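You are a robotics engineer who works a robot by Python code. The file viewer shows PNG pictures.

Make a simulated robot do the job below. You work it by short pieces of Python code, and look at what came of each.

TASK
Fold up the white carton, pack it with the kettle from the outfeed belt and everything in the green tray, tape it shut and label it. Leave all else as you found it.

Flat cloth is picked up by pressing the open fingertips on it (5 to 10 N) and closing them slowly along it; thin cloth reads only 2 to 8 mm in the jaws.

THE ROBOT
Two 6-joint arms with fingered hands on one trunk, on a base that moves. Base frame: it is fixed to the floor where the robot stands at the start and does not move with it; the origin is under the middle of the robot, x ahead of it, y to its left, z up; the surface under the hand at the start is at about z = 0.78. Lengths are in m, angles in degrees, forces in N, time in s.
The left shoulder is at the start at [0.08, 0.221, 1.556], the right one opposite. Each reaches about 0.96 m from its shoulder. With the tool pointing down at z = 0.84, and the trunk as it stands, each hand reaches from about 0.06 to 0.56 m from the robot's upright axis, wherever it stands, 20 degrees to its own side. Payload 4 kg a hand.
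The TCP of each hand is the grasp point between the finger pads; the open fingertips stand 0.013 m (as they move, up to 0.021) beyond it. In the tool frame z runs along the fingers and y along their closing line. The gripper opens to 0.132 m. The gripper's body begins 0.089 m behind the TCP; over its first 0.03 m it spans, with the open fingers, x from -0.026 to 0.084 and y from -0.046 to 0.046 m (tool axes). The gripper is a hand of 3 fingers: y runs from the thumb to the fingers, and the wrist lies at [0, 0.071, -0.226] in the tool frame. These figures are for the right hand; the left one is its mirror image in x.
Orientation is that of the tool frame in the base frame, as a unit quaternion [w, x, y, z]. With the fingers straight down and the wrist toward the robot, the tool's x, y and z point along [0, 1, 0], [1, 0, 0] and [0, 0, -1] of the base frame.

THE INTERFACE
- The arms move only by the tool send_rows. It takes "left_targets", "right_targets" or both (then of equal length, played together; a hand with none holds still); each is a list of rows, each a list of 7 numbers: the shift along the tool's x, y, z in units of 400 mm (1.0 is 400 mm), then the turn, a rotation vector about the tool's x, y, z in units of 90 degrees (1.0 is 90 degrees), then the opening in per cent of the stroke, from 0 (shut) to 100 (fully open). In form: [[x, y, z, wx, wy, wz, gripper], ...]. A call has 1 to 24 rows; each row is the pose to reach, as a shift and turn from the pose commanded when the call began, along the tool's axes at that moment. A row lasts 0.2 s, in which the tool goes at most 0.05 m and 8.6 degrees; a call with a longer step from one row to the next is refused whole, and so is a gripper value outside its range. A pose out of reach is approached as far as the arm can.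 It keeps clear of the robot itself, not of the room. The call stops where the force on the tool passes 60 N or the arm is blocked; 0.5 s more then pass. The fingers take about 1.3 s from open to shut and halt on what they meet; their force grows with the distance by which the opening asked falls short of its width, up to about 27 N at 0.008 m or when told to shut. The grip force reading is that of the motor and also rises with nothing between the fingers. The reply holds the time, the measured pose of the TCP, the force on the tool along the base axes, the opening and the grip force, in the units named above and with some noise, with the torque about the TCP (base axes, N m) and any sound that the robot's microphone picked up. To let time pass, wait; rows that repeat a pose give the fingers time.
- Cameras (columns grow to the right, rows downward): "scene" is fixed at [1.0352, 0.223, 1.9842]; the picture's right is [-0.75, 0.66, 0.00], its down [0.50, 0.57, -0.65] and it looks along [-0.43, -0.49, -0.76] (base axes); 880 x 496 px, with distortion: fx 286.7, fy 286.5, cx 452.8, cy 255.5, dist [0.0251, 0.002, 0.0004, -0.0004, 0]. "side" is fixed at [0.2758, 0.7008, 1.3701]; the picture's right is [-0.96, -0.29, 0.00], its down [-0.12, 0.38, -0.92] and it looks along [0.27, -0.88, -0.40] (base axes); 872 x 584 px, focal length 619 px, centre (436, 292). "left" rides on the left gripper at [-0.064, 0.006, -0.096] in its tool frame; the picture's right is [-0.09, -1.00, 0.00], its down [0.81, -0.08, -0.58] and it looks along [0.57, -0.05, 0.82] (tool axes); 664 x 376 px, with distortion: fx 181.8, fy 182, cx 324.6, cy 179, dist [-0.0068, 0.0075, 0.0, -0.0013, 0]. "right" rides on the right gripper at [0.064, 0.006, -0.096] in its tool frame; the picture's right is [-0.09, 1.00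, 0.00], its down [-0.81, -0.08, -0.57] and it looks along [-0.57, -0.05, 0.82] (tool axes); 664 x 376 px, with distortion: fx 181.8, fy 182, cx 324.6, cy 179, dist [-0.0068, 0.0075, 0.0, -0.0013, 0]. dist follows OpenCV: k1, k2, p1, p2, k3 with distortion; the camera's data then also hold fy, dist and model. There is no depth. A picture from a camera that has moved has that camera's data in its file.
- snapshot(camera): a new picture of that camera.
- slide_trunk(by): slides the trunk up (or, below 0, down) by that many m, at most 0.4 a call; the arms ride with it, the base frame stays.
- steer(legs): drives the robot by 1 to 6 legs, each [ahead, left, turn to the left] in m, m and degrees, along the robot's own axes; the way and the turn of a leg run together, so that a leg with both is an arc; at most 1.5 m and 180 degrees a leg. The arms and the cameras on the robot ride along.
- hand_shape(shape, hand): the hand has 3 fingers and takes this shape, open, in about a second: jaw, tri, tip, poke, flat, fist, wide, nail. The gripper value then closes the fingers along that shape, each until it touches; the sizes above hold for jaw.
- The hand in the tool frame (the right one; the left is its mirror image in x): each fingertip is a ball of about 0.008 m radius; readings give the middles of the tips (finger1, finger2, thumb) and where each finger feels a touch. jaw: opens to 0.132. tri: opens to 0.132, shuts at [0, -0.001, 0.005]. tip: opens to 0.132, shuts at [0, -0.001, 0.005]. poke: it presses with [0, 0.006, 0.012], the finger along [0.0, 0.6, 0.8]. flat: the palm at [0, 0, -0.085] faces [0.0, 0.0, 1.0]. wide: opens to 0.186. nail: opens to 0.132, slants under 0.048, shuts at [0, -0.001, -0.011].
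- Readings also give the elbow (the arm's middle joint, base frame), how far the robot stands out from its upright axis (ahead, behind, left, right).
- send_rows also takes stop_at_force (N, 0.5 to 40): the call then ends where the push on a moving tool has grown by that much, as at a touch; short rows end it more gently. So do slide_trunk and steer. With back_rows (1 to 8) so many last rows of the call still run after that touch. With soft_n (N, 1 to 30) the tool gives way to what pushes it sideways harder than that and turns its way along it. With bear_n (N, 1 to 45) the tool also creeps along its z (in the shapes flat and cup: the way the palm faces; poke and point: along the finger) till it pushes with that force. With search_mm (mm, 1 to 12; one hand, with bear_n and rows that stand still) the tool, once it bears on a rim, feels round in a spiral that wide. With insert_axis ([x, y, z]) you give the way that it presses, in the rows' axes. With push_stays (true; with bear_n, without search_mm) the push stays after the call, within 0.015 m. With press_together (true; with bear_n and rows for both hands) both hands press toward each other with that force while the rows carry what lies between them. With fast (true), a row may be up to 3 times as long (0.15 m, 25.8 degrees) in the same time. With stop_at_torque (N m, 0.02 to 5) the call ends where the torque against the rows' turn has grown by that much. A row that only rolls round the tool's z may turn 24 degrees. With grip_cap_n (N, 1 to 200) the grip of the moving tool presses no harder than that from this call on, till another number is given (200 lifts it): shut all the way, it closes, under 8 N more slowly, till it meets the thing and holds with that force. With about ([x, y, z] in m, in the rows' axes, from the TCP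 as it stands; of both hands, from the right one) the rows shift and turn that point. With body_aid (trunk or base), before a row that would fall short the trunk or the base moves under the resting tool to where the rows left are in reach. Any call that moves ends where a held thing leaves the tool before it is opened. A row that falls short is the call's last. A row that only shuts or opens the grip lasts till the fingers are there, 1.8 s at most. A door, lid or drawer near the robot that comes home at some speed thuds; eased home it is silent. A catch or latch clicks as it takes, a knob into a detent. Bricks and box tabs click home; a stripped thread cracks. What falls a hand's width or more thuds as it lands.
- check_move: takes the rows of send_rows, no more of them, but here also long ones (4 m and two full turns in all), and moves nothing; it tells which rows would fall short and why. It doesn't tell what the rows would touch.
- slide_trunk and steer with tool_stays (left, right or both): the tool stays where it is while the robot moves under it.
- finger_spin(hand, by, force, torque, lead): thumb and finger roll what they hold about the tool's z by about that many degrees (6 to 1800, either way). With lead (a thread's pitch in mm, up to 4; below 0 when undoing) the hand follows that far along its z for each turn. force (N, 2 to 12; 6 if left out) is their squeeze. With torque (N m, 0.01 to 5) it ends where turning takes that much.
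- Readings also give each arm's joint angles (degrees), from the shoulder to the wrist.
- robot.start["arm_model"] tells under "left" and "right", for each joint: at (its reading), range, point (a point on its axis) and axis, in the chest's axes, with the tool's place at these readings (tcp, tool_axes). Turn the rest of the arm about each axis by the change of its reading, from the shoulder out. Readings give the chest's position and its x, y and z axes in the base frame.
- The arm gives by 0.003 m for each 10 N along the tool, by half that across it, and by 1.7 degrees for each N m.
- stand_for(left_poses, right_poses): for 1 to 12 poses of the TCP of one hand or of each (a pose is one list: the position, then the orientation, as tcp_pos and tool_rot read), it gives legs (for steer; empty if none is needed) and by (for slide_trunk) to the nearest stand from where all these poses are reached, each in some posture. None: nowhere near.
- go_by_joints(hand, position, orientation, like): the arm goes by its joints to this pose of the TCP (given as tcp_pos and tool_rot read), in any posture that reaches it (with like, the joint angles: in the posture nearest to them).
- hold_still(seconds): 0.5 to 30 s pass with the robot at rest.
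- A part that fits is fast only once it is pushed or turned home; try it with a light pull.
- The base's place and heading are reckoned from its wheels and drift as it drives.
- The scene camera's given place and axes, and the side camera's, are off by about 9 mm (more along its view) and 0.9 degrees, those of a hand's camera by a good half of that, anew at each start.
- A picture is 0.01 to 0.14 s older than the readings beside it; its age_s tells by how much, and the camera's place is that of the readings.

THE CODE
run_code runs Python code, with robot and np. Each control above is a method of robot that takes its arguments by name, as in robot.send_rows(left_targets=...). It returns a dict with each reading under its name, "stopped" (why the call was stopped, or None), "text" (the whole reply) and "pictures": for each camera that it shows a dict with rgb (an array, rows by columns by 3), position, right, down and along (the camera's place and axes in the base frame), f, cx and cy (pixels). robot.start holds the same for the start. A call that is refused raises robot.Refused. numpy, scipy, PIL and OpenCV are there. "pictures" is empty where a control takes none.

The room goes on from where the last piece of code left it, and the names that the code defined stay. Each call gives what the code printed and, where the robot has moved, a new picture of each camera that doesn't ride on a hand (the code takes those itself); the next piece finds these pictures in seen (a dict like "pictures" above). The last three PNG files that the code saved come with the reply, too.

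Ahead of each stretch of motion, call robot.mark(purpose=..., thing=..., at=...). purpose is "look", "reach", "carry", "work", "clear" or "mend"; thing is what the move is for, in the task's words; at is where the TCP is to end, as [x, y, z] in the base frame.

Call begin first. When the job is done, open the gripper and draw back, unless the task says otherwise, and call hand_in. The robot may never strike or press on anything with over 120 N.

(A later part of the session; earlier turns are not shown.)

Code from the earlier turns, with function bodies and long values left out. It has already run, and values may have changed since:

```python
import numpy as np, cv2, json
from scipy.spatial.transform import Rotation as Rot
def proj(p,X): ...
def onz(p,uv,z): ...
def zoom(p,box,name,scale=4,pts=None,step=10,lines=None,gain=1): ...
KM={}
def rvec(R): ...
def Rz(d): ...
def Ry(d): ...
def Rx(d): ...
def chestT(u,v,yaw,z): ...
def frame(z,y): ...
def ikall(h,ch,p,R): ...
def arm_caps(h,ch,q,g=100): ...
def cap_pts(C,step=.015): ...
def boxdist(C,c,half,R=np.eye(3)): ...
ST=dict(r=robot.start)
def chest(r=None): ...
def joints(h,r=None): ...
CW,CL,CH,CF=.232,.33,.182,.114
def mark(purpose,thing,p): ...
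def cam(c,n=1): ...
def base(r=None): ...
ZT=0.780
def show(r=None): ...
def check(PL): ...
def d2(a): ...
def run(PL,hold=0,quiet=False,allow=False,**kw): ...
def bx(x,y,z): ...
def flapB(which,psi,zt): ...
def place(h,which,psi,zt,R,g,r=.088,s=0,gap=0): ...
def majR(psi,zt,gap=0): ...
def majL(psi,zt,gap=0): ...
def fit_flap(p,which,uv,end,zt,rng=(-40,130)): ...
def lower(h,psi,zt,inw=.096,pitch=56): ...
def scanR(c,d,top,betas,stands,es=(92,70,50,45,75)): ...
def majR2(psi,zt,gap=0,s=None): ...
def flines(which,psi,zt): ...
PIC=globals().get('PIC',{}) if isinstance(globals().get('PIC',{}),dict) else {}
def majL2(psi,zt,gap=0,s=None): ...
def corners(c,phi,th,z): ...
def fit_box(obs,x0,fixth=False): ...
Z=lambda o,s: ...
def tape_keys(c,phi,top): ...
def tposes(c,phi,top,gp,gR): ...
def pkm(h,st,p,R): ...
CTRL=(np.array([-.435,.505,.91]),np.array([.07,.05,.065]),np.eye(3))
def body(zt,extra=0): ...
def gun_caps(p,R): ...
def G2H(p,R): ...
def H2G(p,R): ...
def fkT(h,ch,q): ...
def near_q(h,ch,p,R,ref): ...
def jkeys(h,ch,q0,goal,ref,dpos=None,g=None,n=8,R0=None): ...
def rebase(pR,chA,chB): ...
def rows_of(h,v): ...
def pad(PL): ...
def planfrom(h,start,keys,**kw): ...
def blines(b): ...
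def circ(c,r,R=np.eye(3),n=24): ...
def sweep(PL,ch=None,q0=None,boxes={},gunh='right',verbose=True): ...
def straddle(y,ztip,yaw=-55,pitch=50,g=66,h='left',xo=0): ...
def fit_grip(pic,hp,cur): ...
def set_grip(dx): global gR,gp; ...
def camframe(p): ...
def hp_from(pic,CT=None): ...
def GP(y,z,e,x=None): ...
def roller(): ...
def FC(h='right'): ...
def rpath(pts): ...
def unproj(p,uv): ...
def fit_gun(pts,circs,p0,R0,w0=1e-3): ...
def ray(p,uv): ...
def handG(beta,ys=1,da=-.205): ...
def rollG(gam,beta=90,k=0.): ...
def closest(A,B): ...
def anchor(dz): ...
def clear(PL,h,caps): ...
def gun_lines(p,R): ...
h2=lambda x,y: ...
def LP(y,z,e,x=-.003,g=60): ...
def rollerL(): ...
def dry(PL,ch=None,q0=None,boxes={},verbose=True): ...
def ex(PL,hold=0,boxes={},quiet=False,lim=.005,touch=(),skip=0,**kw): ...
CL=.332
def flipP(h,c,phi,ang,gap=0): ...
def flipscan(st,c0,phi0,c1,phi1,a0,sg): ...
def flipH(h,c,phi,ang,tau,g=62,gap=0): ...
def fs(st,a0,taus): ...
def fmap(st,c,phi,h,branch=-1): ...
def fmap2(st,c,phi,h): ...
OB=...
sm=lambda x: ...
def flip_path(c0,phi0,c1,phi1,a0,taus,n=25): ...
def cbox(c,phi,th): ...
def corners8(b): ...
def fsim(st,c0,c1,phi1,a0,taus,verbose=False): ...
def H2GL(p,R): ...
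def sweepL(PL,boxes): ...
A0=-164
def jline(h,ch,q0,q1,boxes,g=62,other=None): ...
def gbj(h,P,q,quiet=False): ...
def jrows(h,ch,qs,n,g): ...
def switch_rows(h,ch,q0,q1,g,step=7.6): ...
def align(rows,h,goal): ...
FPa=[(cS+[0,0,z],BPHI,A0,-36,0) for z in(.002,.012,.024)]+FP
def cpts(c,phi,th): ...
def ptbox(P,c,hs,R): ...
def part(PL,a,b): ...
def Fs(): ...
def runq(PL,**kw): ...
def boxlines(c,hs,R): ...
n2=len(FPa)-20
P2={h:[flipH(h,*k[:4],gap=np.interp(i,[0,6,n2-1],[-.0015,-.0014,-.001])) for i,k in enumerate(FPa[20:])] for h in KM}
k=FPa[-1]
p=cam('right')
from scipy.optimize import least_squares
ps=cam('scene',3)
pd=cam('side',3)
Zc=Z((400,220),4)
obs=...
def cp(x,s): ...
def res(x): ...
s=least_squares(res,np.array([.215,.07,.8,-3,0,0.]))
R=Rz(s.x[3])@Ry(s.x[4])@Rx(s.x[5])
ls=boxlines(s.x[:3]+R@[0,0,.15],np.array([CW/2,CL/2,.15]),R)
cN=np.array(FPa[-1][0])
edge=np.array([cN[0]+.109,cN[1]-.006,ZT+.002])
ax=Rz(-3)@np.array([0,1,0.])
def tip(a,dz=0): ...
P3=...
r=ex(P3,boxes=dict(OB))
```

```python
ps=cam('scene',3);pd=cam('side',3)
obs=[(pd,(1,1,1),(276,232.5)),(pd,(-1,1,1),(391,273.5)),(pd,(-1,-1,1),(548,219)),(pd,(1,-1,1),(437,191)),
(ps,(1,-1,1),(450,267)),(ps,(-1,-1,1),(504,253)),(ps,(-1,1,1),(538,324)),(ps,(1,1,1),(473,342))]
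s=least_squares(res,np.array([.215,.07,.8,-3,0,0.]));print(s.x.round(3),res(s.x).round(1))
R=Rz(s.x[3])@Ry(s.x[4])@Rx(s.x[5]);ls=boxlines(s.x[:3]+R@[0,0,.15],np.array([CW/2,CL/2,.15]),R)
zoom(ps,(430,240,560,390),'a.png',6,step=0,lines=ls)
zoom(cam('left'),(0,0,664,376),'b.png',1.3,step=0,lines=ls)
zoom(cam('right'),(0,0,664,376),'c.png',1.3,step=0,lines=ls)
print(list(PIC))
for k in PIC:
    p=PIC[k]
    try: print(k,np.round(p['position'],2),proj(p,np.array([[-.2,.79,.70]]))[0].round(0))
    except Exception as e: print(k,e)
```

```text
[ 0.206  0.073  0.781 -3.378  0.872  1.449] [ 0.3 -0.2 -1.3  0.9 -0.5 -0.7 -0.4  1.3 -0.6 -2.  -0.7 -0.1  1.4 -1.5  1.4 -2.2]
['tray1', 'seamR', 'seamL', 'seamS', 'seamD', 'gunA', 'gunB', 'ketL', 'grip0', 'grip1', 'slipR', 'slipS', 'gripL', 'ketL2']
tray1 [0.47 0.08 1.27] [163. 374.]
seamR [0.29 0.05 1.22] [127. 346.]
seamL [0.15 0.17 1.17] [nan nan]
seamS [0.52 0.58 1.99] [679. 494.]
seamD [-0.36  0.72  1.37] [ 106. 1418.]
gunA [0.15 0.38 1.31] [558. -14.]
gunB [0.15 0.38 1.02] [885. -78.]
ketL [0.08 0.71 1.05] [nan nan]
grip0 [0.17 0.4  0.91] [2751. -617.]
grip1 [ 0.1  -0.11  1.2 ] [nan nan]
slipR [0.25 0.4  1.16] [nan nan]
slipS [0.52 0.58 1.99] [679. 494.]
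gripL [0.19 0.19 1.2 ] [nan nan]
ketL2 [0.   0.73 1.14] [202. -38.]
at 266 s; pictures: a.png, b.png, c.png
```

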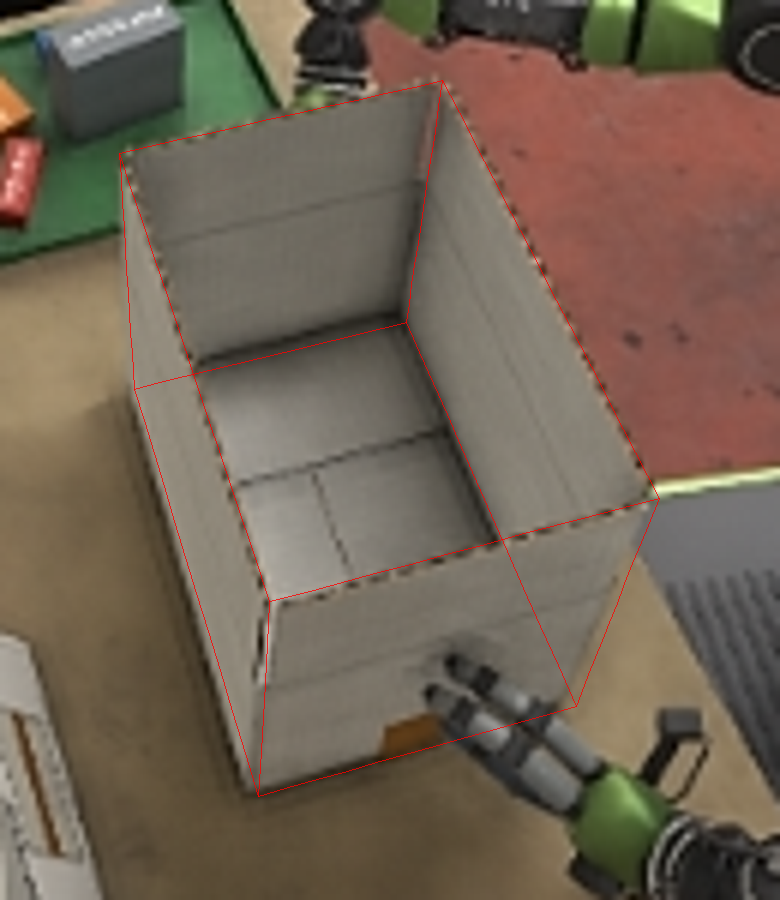

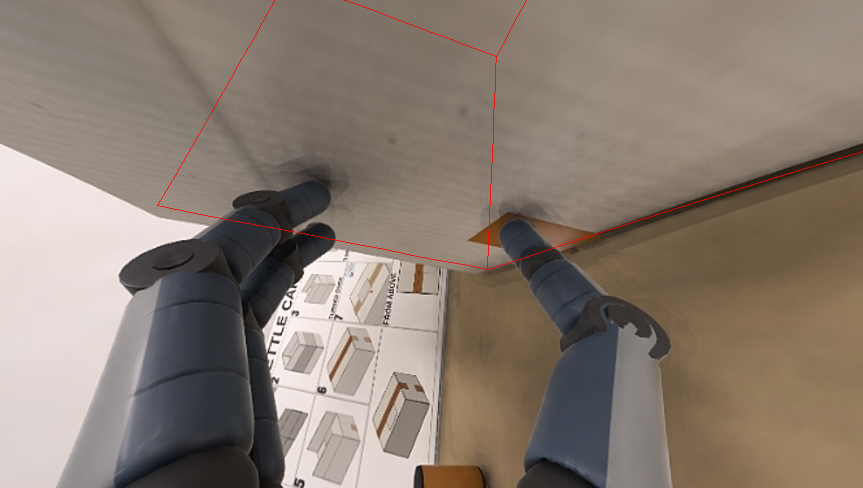

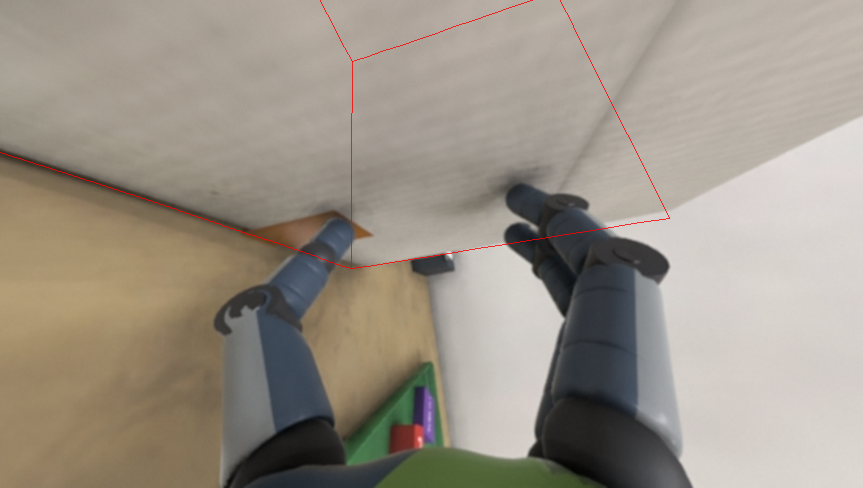

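```python
cD=tip(6,-.003)
P4={h:[flipH(h,cD+[0,0,dz],-3,A0+173.5,35,gap=g) for dz,g in[(-.0025,.001),(-.005,.002),(-.006,.003),(-.006,.007),(-.004,.016),(.008,.028),(.02,.034)]] for h in KM}
mark('clear','white carton',P4['right'][-1][0])
r=ex(P4,boxes=dict(OB),quiet=True);show(r)
zoom(PIC['ketL2'],(0,0,664,376),'a.png',1.5,step=0)
p=cam('scene',3);zoom(p,(620,430,760,496),'c.png',7,step=0)
zoom(PIC['tray1'],(0,0,664,376),'b.png',1.6,step=0)
```

```text
left [0.209 0.286 0.907] z [ 0.53 -0.84 -0.05] y [0.17 0.05 0.98] F [0.7 0.2 0.6]  T [ 0.04 -0.01 -0.03] w 0.081 gf 0.1 q [  33.   -9.  101. -132.   91.  104.]
right [ 0.189 -0.146  0.906] z [ 0.61  0.79 -0.04] y [ 0.17 -0.08  0.98] F [-0.9 -0.3  0.5]  T [0.01 0.   0.  ] w 0.0814 gf 0.0 q [  27.    5.   85. -132.   96.   99.]
t 268.9 []
at 269 s; pictures: scene, side, a.png, c.png, b.png
```

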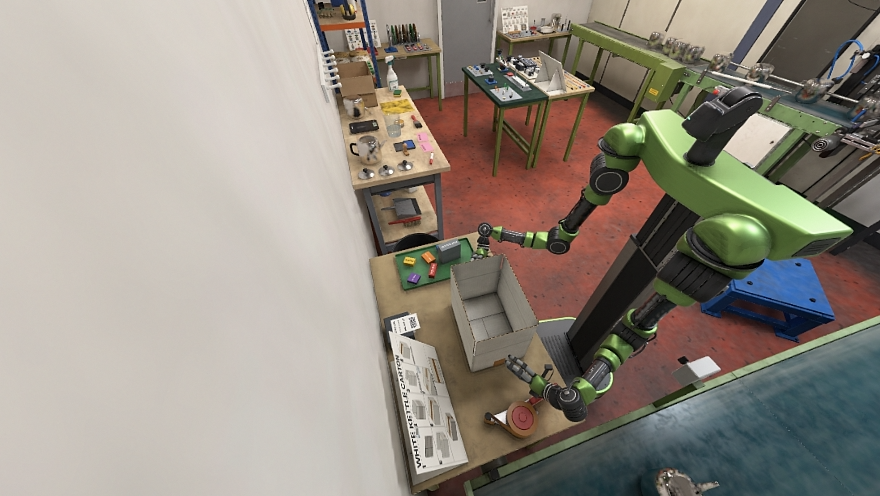

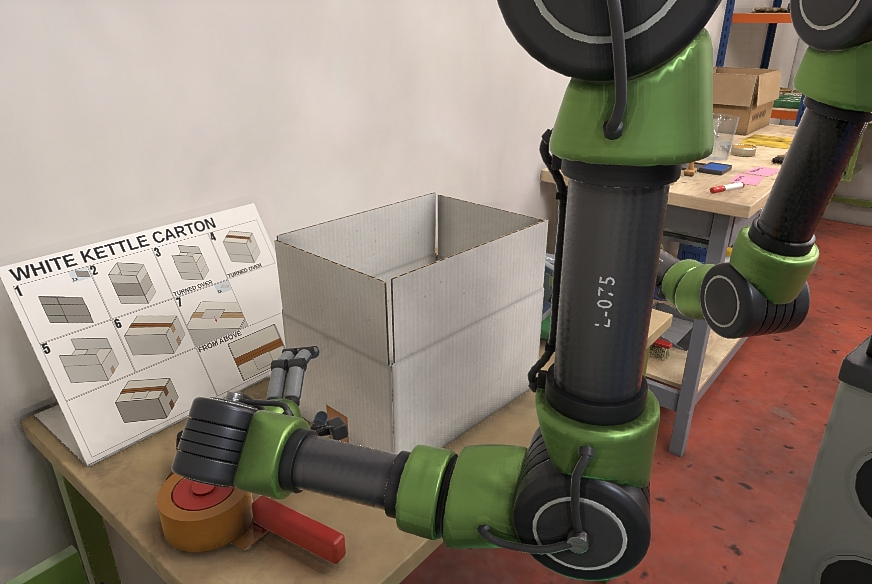

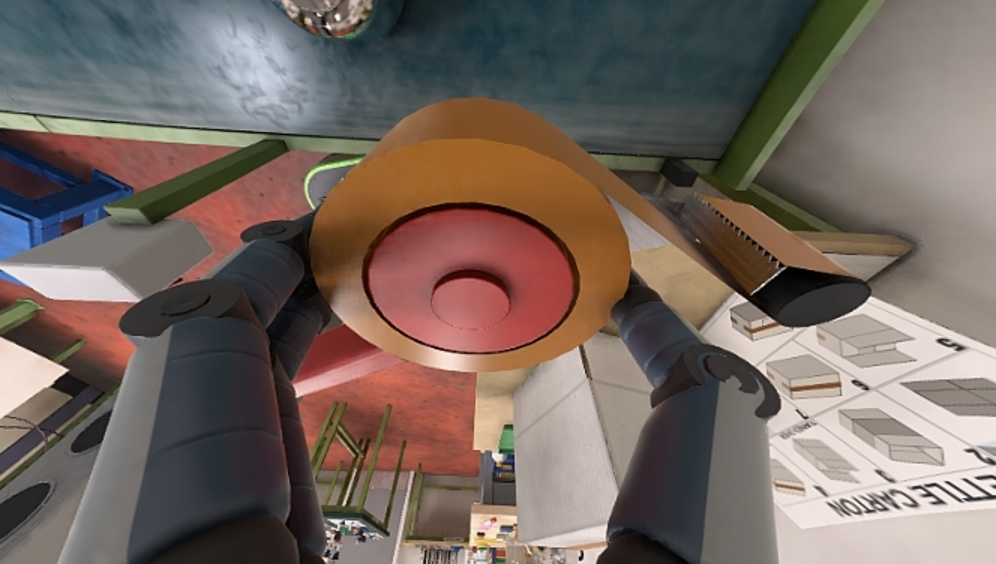

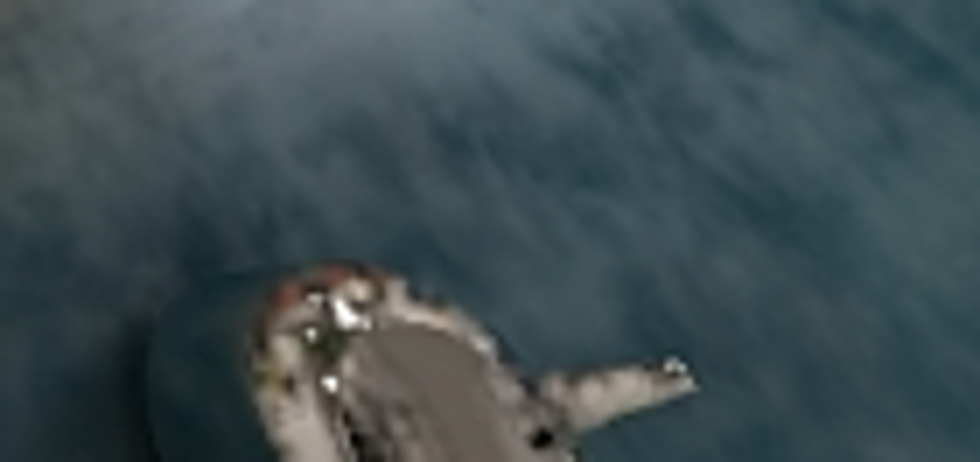

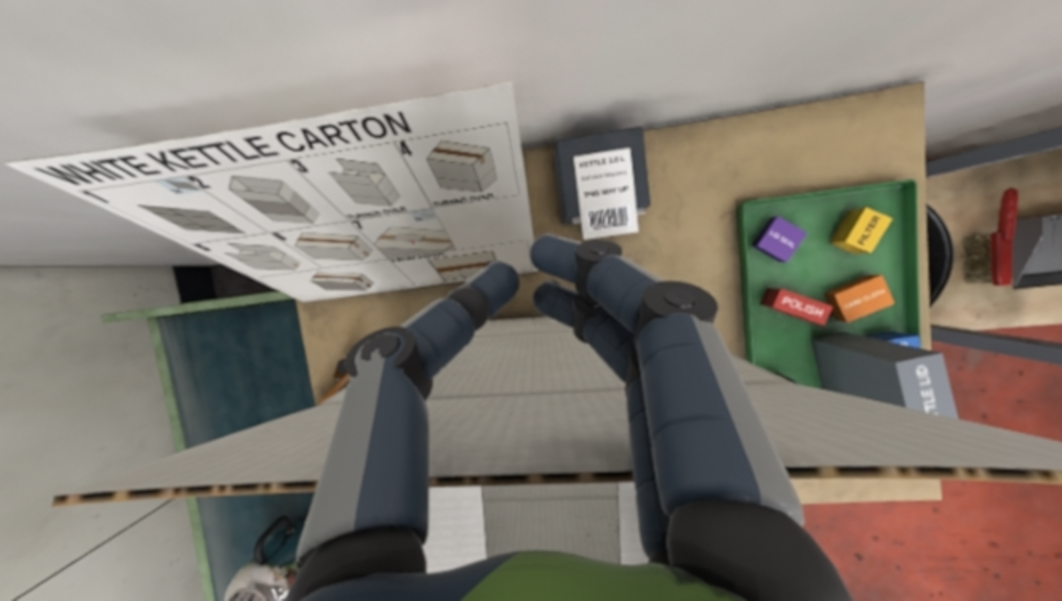

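```python
print([l for l in ST['r']['text'].split('\n') if l.startswith(('trunk','stands','left joints allow','right joints allow','chest'))])
ps=cam('scene',3);pd=cam('side',3)
zoom(pd,(260,180,560,300),'a.png',3.5,step=20)
zoom(ps,(400,225,560,385),'b.png',6,step=10)
```

```text
["left joints allow a turn about the tool's z of: [220.0, -50.0]", "right joints allow a turn about the tool's z of: [40.0, -200.0]", 'trunk travel left (down, up): [-0.645, 0.195]', 'stands out: [0.578, 0.29, 0.464, 0.472]', 'chest position: [0.1052, 0.1423, 1.3926]', 'chest axes: [[0.843, -0.5379, -0.0016], [0.5379, 0.843, 0.0001], [0.0013, -0.001, 1.0]]']
at 269 s; pictures: a.png, b.png
```

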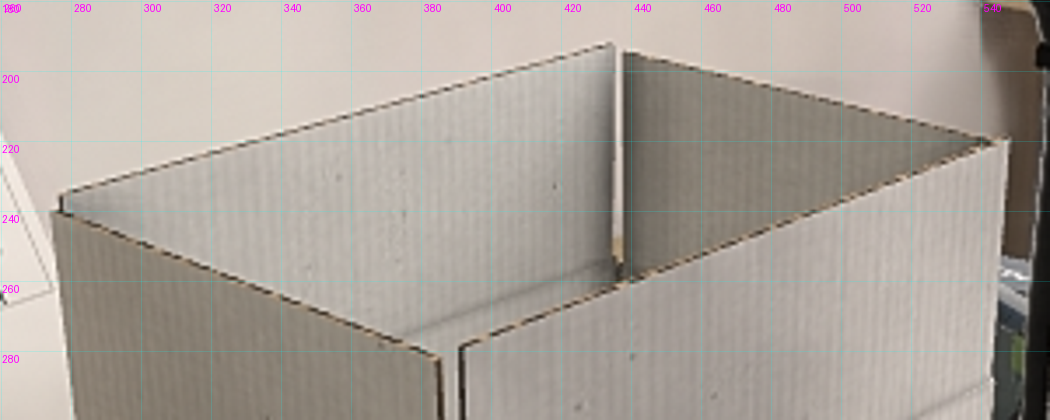

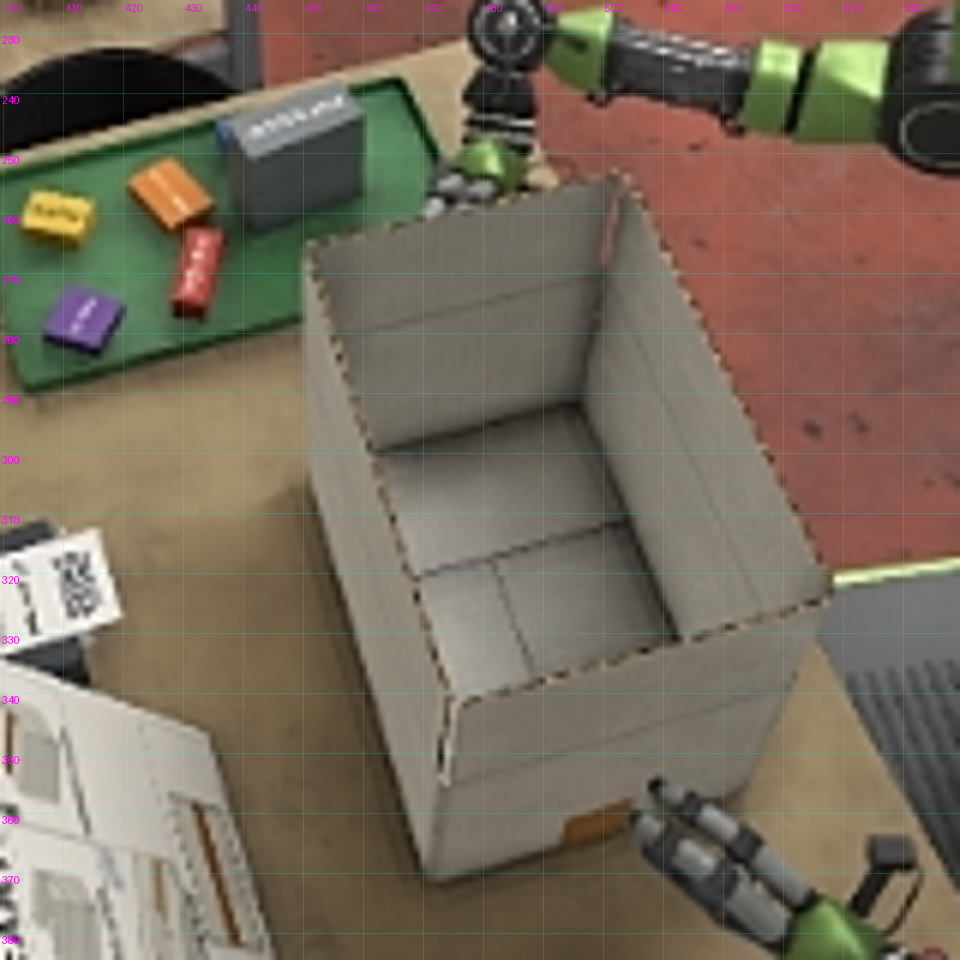

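```python
Zb=Z((400,225),6)
obs=[(pd,(1,.975,1),(277.3,234.5)),(pd,(-1,.975,1),(390.5,278)),(pd,(-1,-.975,1),(547,219)),(pd,(1,-.975,1),(434.5,191.5)),
(ps,(1,1,0),Zb(428,882)),(ps,(-1,1,0),Zb(745,792)),(ps,(1,1,1),Zb(450,708)),(ps,(-1,1,1),Zb(835,592)),(ps,(1,-1,1),Zb(305,245)),(ps,(-1,-1,1),Zb(625,172))]
f=lambda x:res(np.array([x[0],x[1],ZT+x[3],x[2],0,0]))
s=least_squares(f,[.205,.07,-3,0]);print(s.x.round(4),f(s.x).round(1))
BC=np.array([s.x[0],s.x[1],0]);BPHI=float(s.x[2])
def walls(top=1.081,t=.002):
    R=Rz(BPHI);zc=(ZT+top)/2;hz=(top-ZT)/2
    return dict(wn=(bx(-CW/2+t,0,zc),np.array([t,CL/2,hz]),R),wf=(bx(CW/2-t,0,zc),np.array([t,CL/2,hz]),R),wl=(bx(0,CL/2-t,zc),np.array([CW/2,t,hz]),R),wr=(bx(0,-CL/2+t,zc),np.array([CW/2,t,hz]),R))
def down(yaw,tilt=0,tdir=0):
    "tool down, closing line y at yaw; tool z leaned by tilt toward direction tdir"
    R=frame([0,0,-1],d2(yaw));return Rot.from_rotvec(np.cross([0,0,-1],d2(tdir))*np.radians(tilt)).as_matrix()@R
print(d2(10))
W=walls()
b=base()
for zt in(1.392,1.5,1.585):
  ch=chestT(*b,zt)
  for h,p,yaws in(('left',(-.17,.785,.70),(90,-90)),('left',(BC[0],BC[1]+.03,.89),(0,180)),('left',(BC[0],BC[1]+.03,1.21),(0,180)),('right',(BC[0],BC[1]-.1,.81),(0,90,180,-90))):
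    for yw in yaws:
        S=ikall(h,ch,np.array(p),down(yw))
        print(zt,h,np.round(p,2),yw,[(np.degrees(q).round(0).astype(int).tolist(),round(min(boxdist(arm_caps(h,ch,q,60),*w) for w in W.values()),3),round(boxdist(arm_caps(h,ch,q,60),*CTRL),3)) for q in S])
```

```text
[ 0.209  0.068 -3.596 -0.   ] [ 0.6 -0.2  0.1  1.5 -1.4 -0.4  0.3 -1.2  0.3 -0.   0.1  0.5  0.  -1.7  0.6  1.1 -0.6 -0.7  0.2 -0. ]
[0.985 0.174 0.   ]
1.392 left [-0.17  0.78  0.7 ] 90 [([97, 24, 48, 2, -112, 3], 0.336, 0.121)]
1.392 left [-0.17  0.78  0.7 ] -90 []
1.392 left [0.21 0.1  0.89] 0 []
1.392 left [0.21 0.1  0.89] 180 [([-27, 8, 103, -23, -79, -145], -0.031, 0.225), ([-27, 8, 103, 157, 79, 35], -0.031, 0.226)]
1.392 left [0.21 0.1  1.21] 0 []
1.392 left [0.21 0.1  1.21] 180 []
1.392 right [ 0.21 -0.03  0.81] 0 []
1.392 right [ 0.21 -0.03  0.81] 90 [([-24, 19, 75, -40, -102, -82], -0.044, 0.48), ([-24, 19, 75, 140, 102, 98], -0.044, 0.48)]
1.392 right [ 0.21 -0.03  0.81] 180 []
1.392 right [ 0.21 -0.03  0.81] -90 [([-7, 16, 79, 40, -96, 91], -0.052, 0.516), ([-7, 16, 79, -140, 96, -89], -0.052, 0.516)]
1.5 left [-0.17  0.78  0.7 ] 90 []
1.5 left [-0.17  0.78  0.7 ] -90 [([96, 8, 52, -9, -19, -168], 0.284, 0.14)]
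1.5 left [0.21 0.1  0.89] 0 []
1.5 left [0.21 0.1  0.89] 180 [([-27, 6, 87, -26, -62, -137], -0.013, 0.252), ([-27, 6, 87, 154, 62, 43], -0.013, 0.252)]
1.5 left [0.21 0.1  1.21] 0 []
1.5 left [0.21 0.1  1.21] 180 [([-27, 25, 119, -24, -109, -158], 0.105, 0.375), ([-27, 25, 119, 156, 109, 22], 0.105, 0.375)]
1.5 right [ 0.21 -0.03  0.81] 0 []
1.5 right [ 0.21 -0.03  0.81] 90 [([-24, 23, 50, -39, -86, -69], -0.043, 0.516), ([-24, 23, 50, 141, 86, 111], -0.043, 0.516)]
1.5 right [ 0.21 -0.03  0.81] 180 [([-17, 8, 72, -7, -40, -170], -0.043, 0.498)]
1.5 right [ 0.21 -0.03  0.81] -90 [([-7, 20, 54, 41, -80, 78], -0.051, 0.552), ([-7, 20, 54, -139, 80, -102], -0.052, 0.552)]
1.585 left [-0.17  0.78  0.7 ] 90 []
1.585 left [-0.17  0.78  0.7 ] -90 []
1.585 left [0.21 0.1  0.89] 0 [([-18, 39, 21, 18, -96, 24], -0.001, 0.51), ([-18, 47, 4, 18, -88, 22], -0.0, 0.55), ([-18, 39, 21, -162, 96, -156], -0.001, 0.51)]
1.585 left [0.21 0.1  0.89] 180 [([-27, 9, 69, -31, -49, -128], -0.009, 0.316), ([-27, 9, 69, 149, 49, 52], -0.008, 0.316)]
1.585 left [0.21 0.1  1.21] 0 []
1.585 left [0.21 0.1  1.21] 180 [([-27, 16, 115, -23, -97, -153], 0.13, 0.362), ([-27, 16, 115, 157, 97, 27], 0.13, 0.362)]
1.585 right [ 0.21 -0.03  0.81] 0 []
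1.585 right [ 0.21 -0.03  0.81] 90 []
1.585 right [ 0.21 -0.03  0.81] 180 [([-17, 15, 45, -12, -22, -164], -0.043, 0.546)]
1.585 right [ 0.21 -0.03  0.81] -90 []
at 269 s; pictures: none, as the robot has not moved
```

```python
from scipy.interpolate import PchipInterpolator
def jpath(h,ch,qs,g,n=None,step=7.7,vp=.042,frz=12):
    "rows along a smooth joint path; j5/j7 are held still where j6 crosses zero"
    A=np.array(qs,float);S=np.r_[0,np.cumsum(np.abs(np.diff(A,axis=0)).max(1))];S/=S[-1];sp=PchipInterpolator(S,A)
    T=np.linspace(0,1,301);Qd=sp(T)
    if A[0,4]*A[-1,4]<0:
        i=np.where(np.abs(Qd[:,4])<np.radians(frz))[0];ta,tb=T[i[0]],T[i[-1]];tm=(ta+tb)/2
        Tw=np.interp(T,[0,ta,tb,1],[0,tm,tm,1]);Qd[:,[3,5]]=sp(Tw)[:,[3,5]]
    P=[fkT(h,ch,q) for q in Qd]
    D=np.r_[0,np.cumsum([max(np.linalg.norm(b[0]-a[0])/vp,np.degrees(np.linalg.norm(rvec(a[1].T@b[1])))/step,np.degrees(np.abs(qb-qa).max())/13) for a,b,qa,qb in zip(P[:-1],P[1:],Qd[:-1],Qd[1:])])]
    n=max(n or 0,int(np.ceil(D[-1]+1.2)));w=np.ones(n);w[[0,-1]]=.4
    X=np.cumsum(w)/w.sum()*D[-1];Q=np.array([[np.interp(x,D,Qd[:,j]) for j in range(6)] for x in X])
    G=np.full(n,g) if np.isscalar(g) else np.interp(np.linspace(0,1,n),np.linspace(0,1,len(g)),g)
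    return [(*fkT(h,ch,q),float(gg)) for q,gg in zip(Q,G)],Q
CART=lambda top=1.081:(bx(0,0,(ZT+top)/2),np.array([CW/2,CL/2,(top-ZT)/2]),Rz(BPHI))
KET=(np.array([-.19,.785,.68]),np.array([.15,.09,.09]),np.eye(3))
ch=chest()
gL=(np.array([-.17,.775,.95]),down(-71))
qL=near_q('left',ch,*gL,[100,-5,100,-5,-65,-155]);print(np.degrees(qL).round(0))
q0=joints('left');qm=q0+(qL-q0)*.25;qm[2]+=np.radians(10);qm[1]+=np.radians(4)
rowsL,QL=jpath('left',ch,[q0,qm,qL],[62,62,100])
def rep(h,rows,Q,BX,every=2):
    for i,((p,R,g),q) in enumerate(zip(rows,Q)):
        if i%every and i!=len(Q)-1: continue
        Cc=arm_caps(h,ch,q,g);print(i,p.round(3),R[:,2].round(2),np.degrees(q).round(0),{k:round(boxdist(Cc,*b),3) for k,b in BX.items()})
rep('left',rowsL,QL,dict(cart=CART(),roll=OB['roll'],handle=OB['handle'],board=OB['board'],ctrl=CTRL,ket=KET))
for yw in(90,-90,60,120,-60,-120):
    print(yw,[np.degrees(q).round(0).astype(int).tolist() for q in ikall('right',ch,np.array([.22,-.385,1.02]),down(yw))],[np.degrees(q).round(0).astype(int).tolist() for q in ikall('right',ch,np.array([.22,-.385,.87]),down(yw))])
```

```text
[  92.    2.  121.  -17.  -87. -158.]
0 [0.212 0.29  0.918] [ 0.53 -0.85 -0.02] [  34.   -9.  101. -131.   89.  103.] {'cart': 0.039, 'roll': 0.038, 'handle': 0.047, 'board': 0.244, 'ctrl': 0.113, 'ket': 0.273}
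2 [0.231 0.307 0.961] [ 0.52 -0.85  0.07] [  36.   -8.  104. -127.   84.   93.] {'cart': 0.054, 'roll': 0.063, 'handle': 0.076, 'board': 0.234, 'ctrl': 0.117, 'ket': 0.281}
4 [0.246 0.325 1.004] [ 0.51 -0.85  0.14] [  37.   -7.  106. -122.   78.   83.] {'cart': 0.068, 'roll': 0.094, 'handle': 0.112, 'board': 0.235, 'ctrl': 0.121, 'ket': 0.29}
6 [0.257 0.345 1.044] [ 0.5  -0.85  0.18] [  39.   -5.  109. -118.   72.   72.] {'cart': 0.084, 'roll': 0.126, 'handle': 0.138, 'board': 0.242, 'ctrl': 0.124, 'ket': 0.301}
8 [0.264 0.367 1.082] [ 0.5  -0.84  0.2 ] [  42.   -4.  111. -113.   65.   62.] {'cart': 0.103, 'roll': 0.146, 'handle': 0.16, 'board': 0.253, 'ctrl': 0.128, 'ket': 0.309}
10 [0.27  0.392 1.117] [ 0.52 -0.83  0.2 ] [  44.   -3.  113. -108.   59.   51.] {'cart': 0.128, 'roll': 0.17, 'handle': 0.181, 'board': 0.269, 'ctrl': 0.13, 'ket': 0.312}
12 [0.275 0.422 1.148] [ 0.58 -0.79  0.2 ] [  46.   -3.  115. -103.   52.   39.] {'cart': 0.159, 'roll': 0.195, 'handle': 0.185, 'board': 0.287, 'ctrl': 0.132, 'ket': 0.311}
14 [0.279 0.46  1.172] [ 0.66 -0.72  0.2 ] [ 49.  -2. 116. -97.  44.  26.] {'cart': 0.196, 'roll': 0.219, 'handle': 0.189, 'board': 0.305, 'ctrl': 0.133, 'ket': 0.309}
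16 [0.281 0.506 1.192] [ 0.77 -0.61  0.21] [ 51.  -2. 117. -91.  36.  12.] {'cart': 0.232, 'roll': 0.249, 'handle': 0.193, 'board': 0.328, 'ctrl': 0.133, 'ket': 0.306}
18 [0.277 0.559 1.21 ] [ 0.87 -0.45  0.21] [ 54.  -1. 117. -85.  28.  -2.] {'cart': 0.232, 'roll': 0.264, 'handle': 0.197, 'board': 0.349, 'ctrl': 0.132, 'ket': 0.303}
20 [0.266 0.619 1.224] [ 0.94 -0.24  0.22] [ 57.  -1. 118. -79.  19. -17.] {'cart': 0.233, 'roll': 0.272, 'handle': 0.202, 'board': 0.363, 'ctrl': 0.132, 'ket': 0.3}
22 [0.244 0.684 1.232] [ 0.98 -0.01  0.22] [ 60.  -0. 118. -73.  10. -29.] {'cart': 0.233, 'roll': 0.281, 'handle': 0.208, 'board': 0.396, 'ctrl': 0.131, 'ket': 0.297}
24 [0.2   0.755 1.242] [0.94 0.24 0.26] [ 64.   0. 119. -73.  -1. -29.] {'cart': 0.235, 'roll': 0.29, 'handle': 0.215, 'board': 0.457, 'ctrl': 0.129, 'ket': 0.293}
26 [0.145 0.816 1.243] [0.84 0.48 0.26] [ 67.   1. 120. -73. -13. -31.] {'cart': 0.237, 'roll': 0.297, 'handle': 0.219, 'board': 0.524, 'ctrl': 0.128, 'ket': 0.291}
28 [0.096 0.862 1.218] [0.73 0.67 0.13] [ 70.   1. 120. -66. -22. -47.] {'cart': 0.239, 'roll': 0.303, 'handle': 0.219, 'board': 0.558, 'ctrl': 0.126, 'ket': 0.288}
30 [0.044 0.895 1.181] [ 0.59  0.8  -0.06] [ 74.   1. 120. -59. -31. -63.] {'cart': 0.242, 'roll': 0.309, 'handle': 0.22, 'board': 0.575, 'ctrl': 0.124, 'ket': 0.286}
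32 [-0.007  0.911  1.136] [ 0.45  0.85 -0.28] [ 77.   1. 121. -52. -41. -79.] {'cart': 0.244, 'roll': 0.316, 'handle': 0.221, 'board': 0.585, 'ctrl': 0.121, 'ket': 0.285}
34 [-0.052  0.909  1.087] [ 0.32  0.8  -0.51] [ 80.   2. 121. -45. -50. -95.] {'cart': 0.247, 'roll': 0.319, 'handle': 0.223, 'board': 0.592, 'ctrl': 0.119, 'ket': 0.271}
36 [-0.091  0.891  1.041] [ 0.21  0.67 -0.71] [  83.    2.  121.  -38.  -59. -110.] {'cart': 0.25, 'roll': 0.321, 'handle': 0.224, 'board': 0.595, 'ctrl': 0.117, 'ket': 0.225}
38 [-0.121  0.861  1.001] [ 0.13  0.48 -0.87] [  86.    2.  121.  -31.  -68. -125.] {'cart': 0.253, 'roll': 0.323, 'handle': 0.226, 'board': 0.597, 'ctrl': 0.114, 'ket': 0.192}
40 [-0.146  0.823  0.972] [ 0.07  0.26 -0.96] [  88.    2.  121.  -25.  -77. -140.] {'cart': 0.256, 'roll': 0.324, 'handle': 0.227, 'board': 0.599, 'ctrl': 0.112, 'ket': 0.172}
42 [-0.166  0.783  0.953] [ 0.01  0.04 -1.  ] [  91.    2.  121.  -18.  -85. -155.] {'cart': 0.258, 'roll': 0.327, 'handle': 0.229, 'board': 0.601, 'ctrl': 0.109, 'ket': 0.166}
43 [-0.17   0.775  0.95 ] [ 0. -0. -1.] [  92.    2.  121.  -17.  -87. -158.] {'cart': 0.259, 'roll': 0.327, 'handle': 0.229, 'board': 0.601, 'ctrl': 0.109, 'ket': 0.166}
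90 [[15, 33, 89, -36, -100, -129], [15, 33, 89, 144, 100, 51]] [[15, 27, 73, -36, -82, -116], [15, 27, 73, 144, 82, 64]]
-90 [] [[27, 42, 47, 33, -112, 59], [27, 42, 47, -147, 112, -121]]
60 [[15, 38, 79, -44, -114, -105], [15, 38, 79, 136, 114, 75]] [[15, 33, 62, -40, -98, -89], [15, 33, 62, 140, 98, 91]]
120 [[18, 29, 95, -20, -89, -154], [18, 29, 95, 160, 89, 26]] [[18, 22, 80, -22, -68, -146], [18, 22, 80, 158, 68, 34]]
-60 [] []
-120 [] [[29, 34, 60, 40, -99, 87], [29, 34, 60, -140, 99, -93]]
at 269 s; pictures: none, as the robot has not moved
```

```python
Zb=Z((400,225),6)
gtop=[Zb(218,108),Zb(340,82),Zb(363,115),Zb(243,160)]
for z in(.885,.895): print([onz(ps,uv,z).round(3).tolist() for uv in gtop])
print([onz(ps,Zb(*uv),ZT+.004).round(3).tolist() for uv in[(255,232),(363,192)]])
gRt=(np.array([.21,-.385,1.04]),down(100))
qR=near_q('right',ch,*gRt,[15,33,89,-36,-100,-129]);print(np.degrees(qR).round(0))
q0=joints('right');qm=q0+(qR-q0)*.25;qm[2]+=np.radians(9);qm[1]+=np.radians(2);qm[0]+=np.radians(3)
rowsR,QR=jpath('right',ch,[q0,qm,qR],[62,62,70])
rep('right',rowsR,QR,dict(cart=CART(),gray=OB['gray'],tray=OB['tray'],label=OB['label']))
n=max(len(rowsR),len(rowsL))
rowsR,QR=jpath('right',ch,[q0,qm,qR],[62,62,70],n=n)
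q0=joints('left');qm=q0+(qL-q0)*.25;qm[2]+=np.radians(10);qm[1]+=np.radians(4)
rowsL,QL=jpath('left',ch,[q0,qm,qL],[62,62,100],n=n)
PL={'left':align(rowsL,'left',gL),'right':align(rowsR,'right',gRt)}
dry(PL,boxes=dict(cart=CART(),gray=OB['gray'],roll=OB['roll'],handle=OB['handle'],ctrl=CTRL));print(n,np.degrees(QL[:,4]).round(0),np.degrees(QR[:,4]).round(0))
```

```text
[[0.295, -0.416, 0.885], [0.184, -0.411, 0.885], [0.178, -0.367, 0.885], [0.291, -0.351, 0.885]]
[[0.297, -0.407, 0.895], [0.187, -0.402, 0.895], [0.181, -0.359, 0.895], [0.294, -0.343, 0.895]]
[[0.285, -0.351, 0.784], [0.178, -0.364, 0.784]]
[  16.   32.   95.  -32.  -98. -139.]
0 [ 0.19  -0.146  0.915] [ 0.61  0.79 -0.02] [  27.    5.   85. -131.   94.   97.] {'cart': 0.032, 'gray': 0.063, 'tray': 0.042, 'label': 0.293}
2 [ 0.211 -0.157  0.953] [0.6  0.8  0.05] [  27.    7.   87. -127.   88.   88.] {'cart': 0.038, 'gray': 0.056, 'tray': 0.068, 'label': 0.267}
4 [ 0.229 -0.169  0.991] [0.58 0.81 0.1 ] [  27.    8.   89. -123.   81.   78.] {'cart': 0.044, 'gray': 0.065, 'tray': 0.096, 'label': 0.254}
6 [ 0.245 -0.18   1.029] [0.56 0.82 0.13] [  27.    9.   92. -119.   74.   69.] {'cart': 0.049, 'gray': 0.086, 'tray': 0.128, 'label': 0.257}
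8 [ 0.259 -0.192  1.067] [0.56 0.82 0.14] [  27.   11.   93. -115.   67.   59.] {'cart': 0.057, 'gray': 0.115, 'tray': 0.149, 'label': 0.275}
10 [ 0.273 -0.207  1.103] [0.58 0.8  0.14] [  27.   12.   95. -110.   59.   48.] {'cart': 0.072, 'gray': 0.128, 'tray': 0.175, 'label': 0.305}
12 [ 0.287 -0.226  1.136] [0.62 0.77 0.14] [  27.   13.   96. -106.   51.   36.] {'cart': 0.094, 'gray': 0.144, 'tray': 0.202, 'label': 0.343}
14 [ 0.304 -0.253  1.165] [0.7  0.7  0.15] [  27.   15.   96. -100.   42.   23.] {'cart': 0.122, 'gray': 0.164, 'tray': 0.225, 'label': 0.37}
16 [ 0.32  -0.288  1.193] [0.79 0.59 0.16] [ 27.  16.  96. -94.  32.   9.] {'cart': 0.157, 'gray': 0.186, 'tray': 0.226, 'label': 0.384}
18 [ 0.333 -0.33   1.219] [0.89 0.43 0.17] [ 27.  18.  96. -88.  21.  -6.] {'cart': 0.155, 'gray': 0.197, 'tray': 0.226, 'label': 0.408}
20 [ 0.34  -0.382  1.242] [0.96 0.21 0.19] [ 26.  19.  96. -82.   9. -19.] {'cart': 0.152, 'gray': 0.21, 'tray': 0.228, 'label': 0.446}
22 [ 0.335 -0.44   1.272] [ 0.96 -0.04  0.27] [ 25.  22.  96. -82.  -7. -19.] {'cart': 0.147, 'gray': 0.218, 'tray': 0.231, 'label': 0.495}
24 [ 0.326 -0.487  1.272] [ 0.94 -0.27  0.21] [ 25.  23.  96. -77. -21. -31.] {'cart': 0.142, 'gray': 0.224, 'tray': 0.234, 'label': 0.496}
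26 [ 0.315 -0.522  1.248] [ 0.89 -0.46  0.04] [ 24.  25.  96. -70. -33. -49.] {'cart': 0.138, 'gray': 0.228, 'tray': 0.237, 'label': 0.496}
28 [ 0.303 -0.539  1.21 ] [ 0.8  -0.57 -0.18] [ 23.  26.  96. -63. -45. -65.] {'cart': 0.133, 'gray': 0.228, 'tray': 0.24, 'label': 0.495}
30 [ 0.291 -0.537  1.166] [ 0.7  -0.58 -0.42] [ 22.  28.  96. -56. -56. -80.] {'cart': 0.127, 'gray': 0.229, 'tray': 0.243, 'label': 0.493}
32 [ 0.277 -0.518  1.125] [ 0.58 -0.51 -0.64] [ 20.  29.  95. -50. -66. -94.] {'cart': 0.122, 'gray': 0.197, 'tray': 0.245, 'label': 0.483}
34 [ 0.262 -0.488  1.09 ] [ 0.44 -0.39 -0.81] [  19.   30.   95.  -45.  -76. -107.] {'cart': 0.116, 'gray': 0.16, 'tray': 0.225, 'label': 0.449}
36 [ 0.244 -0.451  1.063] [ 0.29 -0.24 -0.93] [  18.   30.   95.  -40.  -84. -120.] {'cart': 0.111, 'gray': 0.14, 'tray': 0.205, 'label': 0.418}
38 [ 0.225 -0.412  1.046] [ 0.12 -0.09 -0.99] [  17.   31.   95.  -35.  -93. -131.] {'cart': 0.105, 'gray': 0.131, 'tray': 0.196, 'label': 0.399}
40 [ 0.21  -0.385  1.04 ] [ 0. -0. -1.] [  16.   32.   95.  -32.  -98. -139.] {'cart': 0.102, 'gray': 0.132, 'tray': 0.197, 'label': 0.394}
left n 44 err 0.0002 margin [15. 58. 25. 33. 26. 14.] min|j6| 2 step 8 end [  92.    2.  121.  -17.  -87. -158.]
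right n 44 err 0.0002 margin [80. 72. 50. 33. 17. 33.] min|j6| 3 step 8 end [  16.   32.   95.  -32.  -98. -139.]
  arms 0.320@0 {'table_l': (0.07, 0), 'table_r': (0.068, 0), 'cart_l': (0.039, 0), 'cart_r': (0.032, 0), 'gray_l': (0.619, 0), 'gray_r': (0.054, 2), 'roll_l': (0.034, 0), 'roll_r': (0.525, 0), 'handle_l': (0.044, 0), 'handle_r': (0.513, 0), 'ctrl_l': (0.109, 43), 'ctrl_r': (0.529, 0)}
44 [ 89.  87.  84.  81.  78.  75.  72.  69.  65.  62.  59.  56.  52.  48.  44.  40.  36.  32.  28.  24.  19.  15.  10.   4.  -1.  -7. -13. -17. -22. -27. -31.
 -36. -41. -45. -50. -54. -59. -64. -68. -72. -77. -81. -85. -87.] [ 94.  91.  88.  85.  82.  79.  76.  72.  69.  66.  62.  59.  55.  51.  46.  42.  37.  33.  28.  23.  18.  12.   5.  -2. -10. -16. -22. -28. -33. -39. -44.
 -49. -55. -59. -64. -69. -73. -77. -81. -85. -89. -93. -97. -98.]
at 269 s; pictures: none, as the robot has not moved
```

```python
p=PIC['tray1'];Zt=Z((0,0),1.6)
for uv in[(5,265),(90,266),(172,267)]:
    d=ray(p,Zt(*uv));print((p['position']+d*(.665-p['position'][0])/d[0]).round(3))
for uv in[(152,318),(175,430),(205,580)]: print('belt far edge',onz(p,Zt(*uv),.61).round(3))
print(max(cap_pts(arm_caps('left',ch,q,100),.01)[0][:,1].max() for q in QL))
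```

```text
[0.665 1.647 0.457]
[0.665 1.671 0.294]
[0.665 1.716 0.038]
belt far edge [0.456 1.036 0.61 ]
belt far edge [0.168 1.042 0.61 ]
belt far edge [-0.239  1.042  0.61 ]
0.9587513919212582
at 269 s; pictures: none, as the robot has not moved
```

```python
mark('reach','kettle',gL[0])
print(check(part(PL,0,20))[:40])
r=run(part(PL,0,20),quiet=True);print([np.degrees(joints(h)).round(0) for h in KM])
t=check(part(PL,20,44));print(t[:40]);assert t.startswith('every row')
r=run(part(PL,20,44))
PIC['ket1']=p=cam('left',3);zoom(p,(0,0,664,376),'a.png',1.6,step=0)
PIC['tray2']=p=cam('right',3);zoom(p,(0,0,664,376),'b.png',1.6,step=0)
```

```text
every row is in reach
left fingertips at
[array([ 55.,  -2., 118., -83.,  24.,  -8.]), array([ 27.,  17.,  96., -90.,  23.,  -2.])]
every row is in reach
left fingertips at
left [-0.173  0.773  0.952] z [-0.    0.01 -1.  ] y [ 0.32 -0.95 -0.01] F [-0.1 -0.  -0.5]  T [-0.03 -0.01  0.01] w 0.1317 gf 0.1 q [  93.    2.  122.  -16.  -87. -158.]
right [ 0.211 -0.384  1.037] z [ 0.  0. -1.] y [-0.17  0.99  0.  ] F [-0.   0.3 -0.5]  T [0.03 0.   0.01] w 0.0922 gf 0.1 q [  17.   31.   96.  -31.  -99. -139.]
t 279.4 []
at 279 s; pictures: scene, side, a.png, b.png
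```

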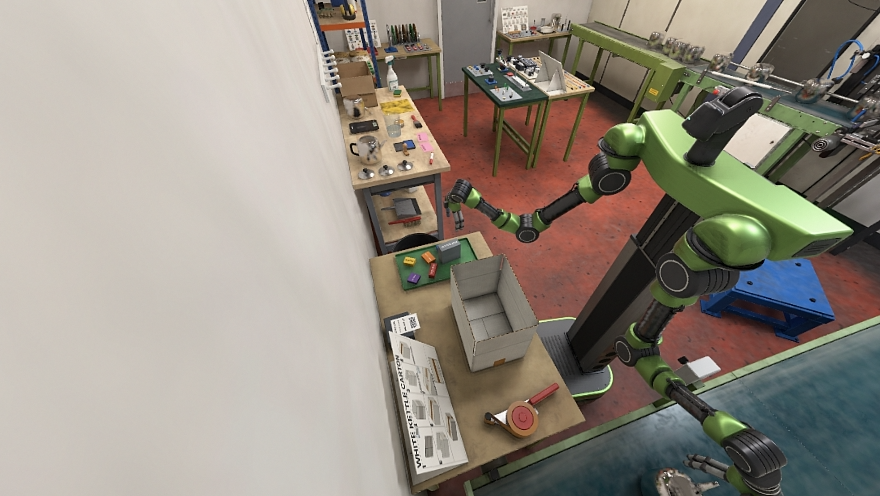

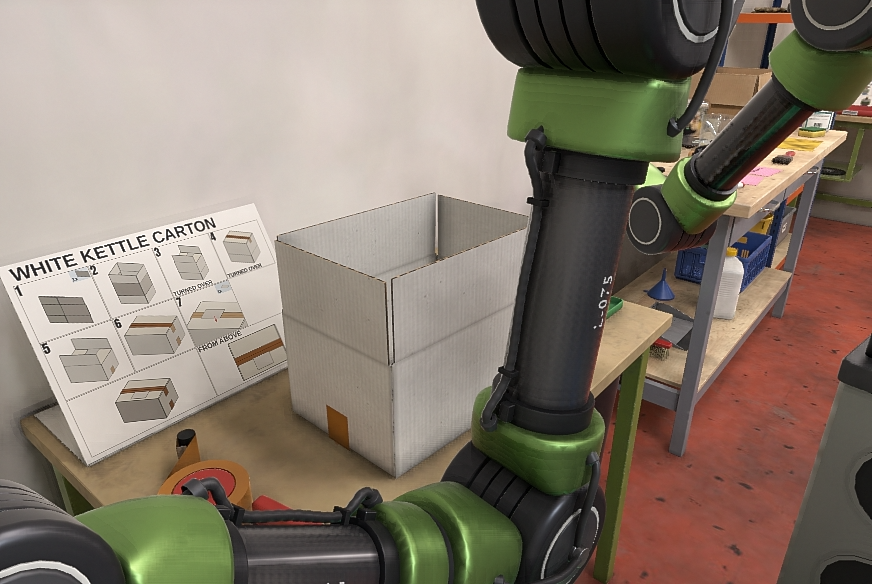

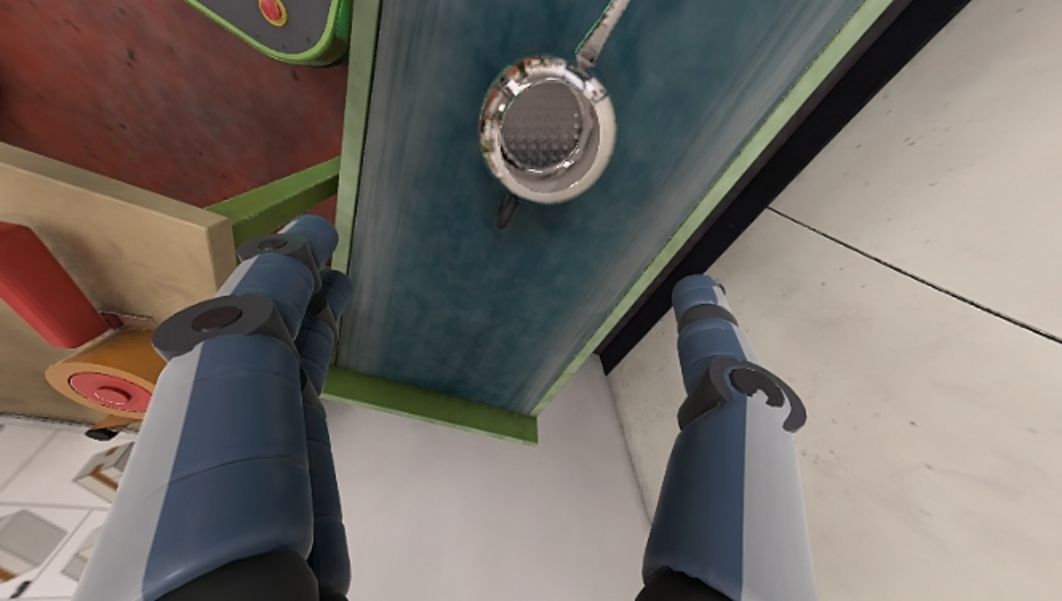

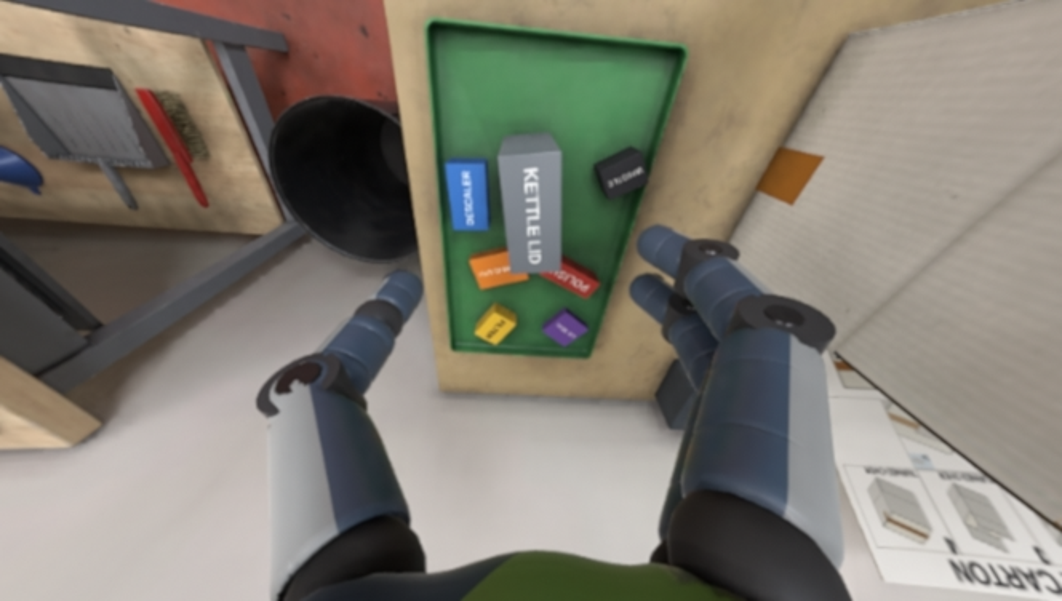

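```python
p=PIC['ket1'];print(p['position'])
zoom(p,(280,0,410,155),'a.png',6,step=10,gain=1.3)
PIC['ketS']=ps=cam('scene',4);zoom(ps,(640,450,740,496),'b.png',10,step=10,gain=1.4)
zoom(PIC['tray1'],(125,305,205,376),'c.png',10,step=10,gain=1.4)
```

```text
[-0.229  0.749  1.044]
at 279 s; pictures: a.png, b.png, c.png
```

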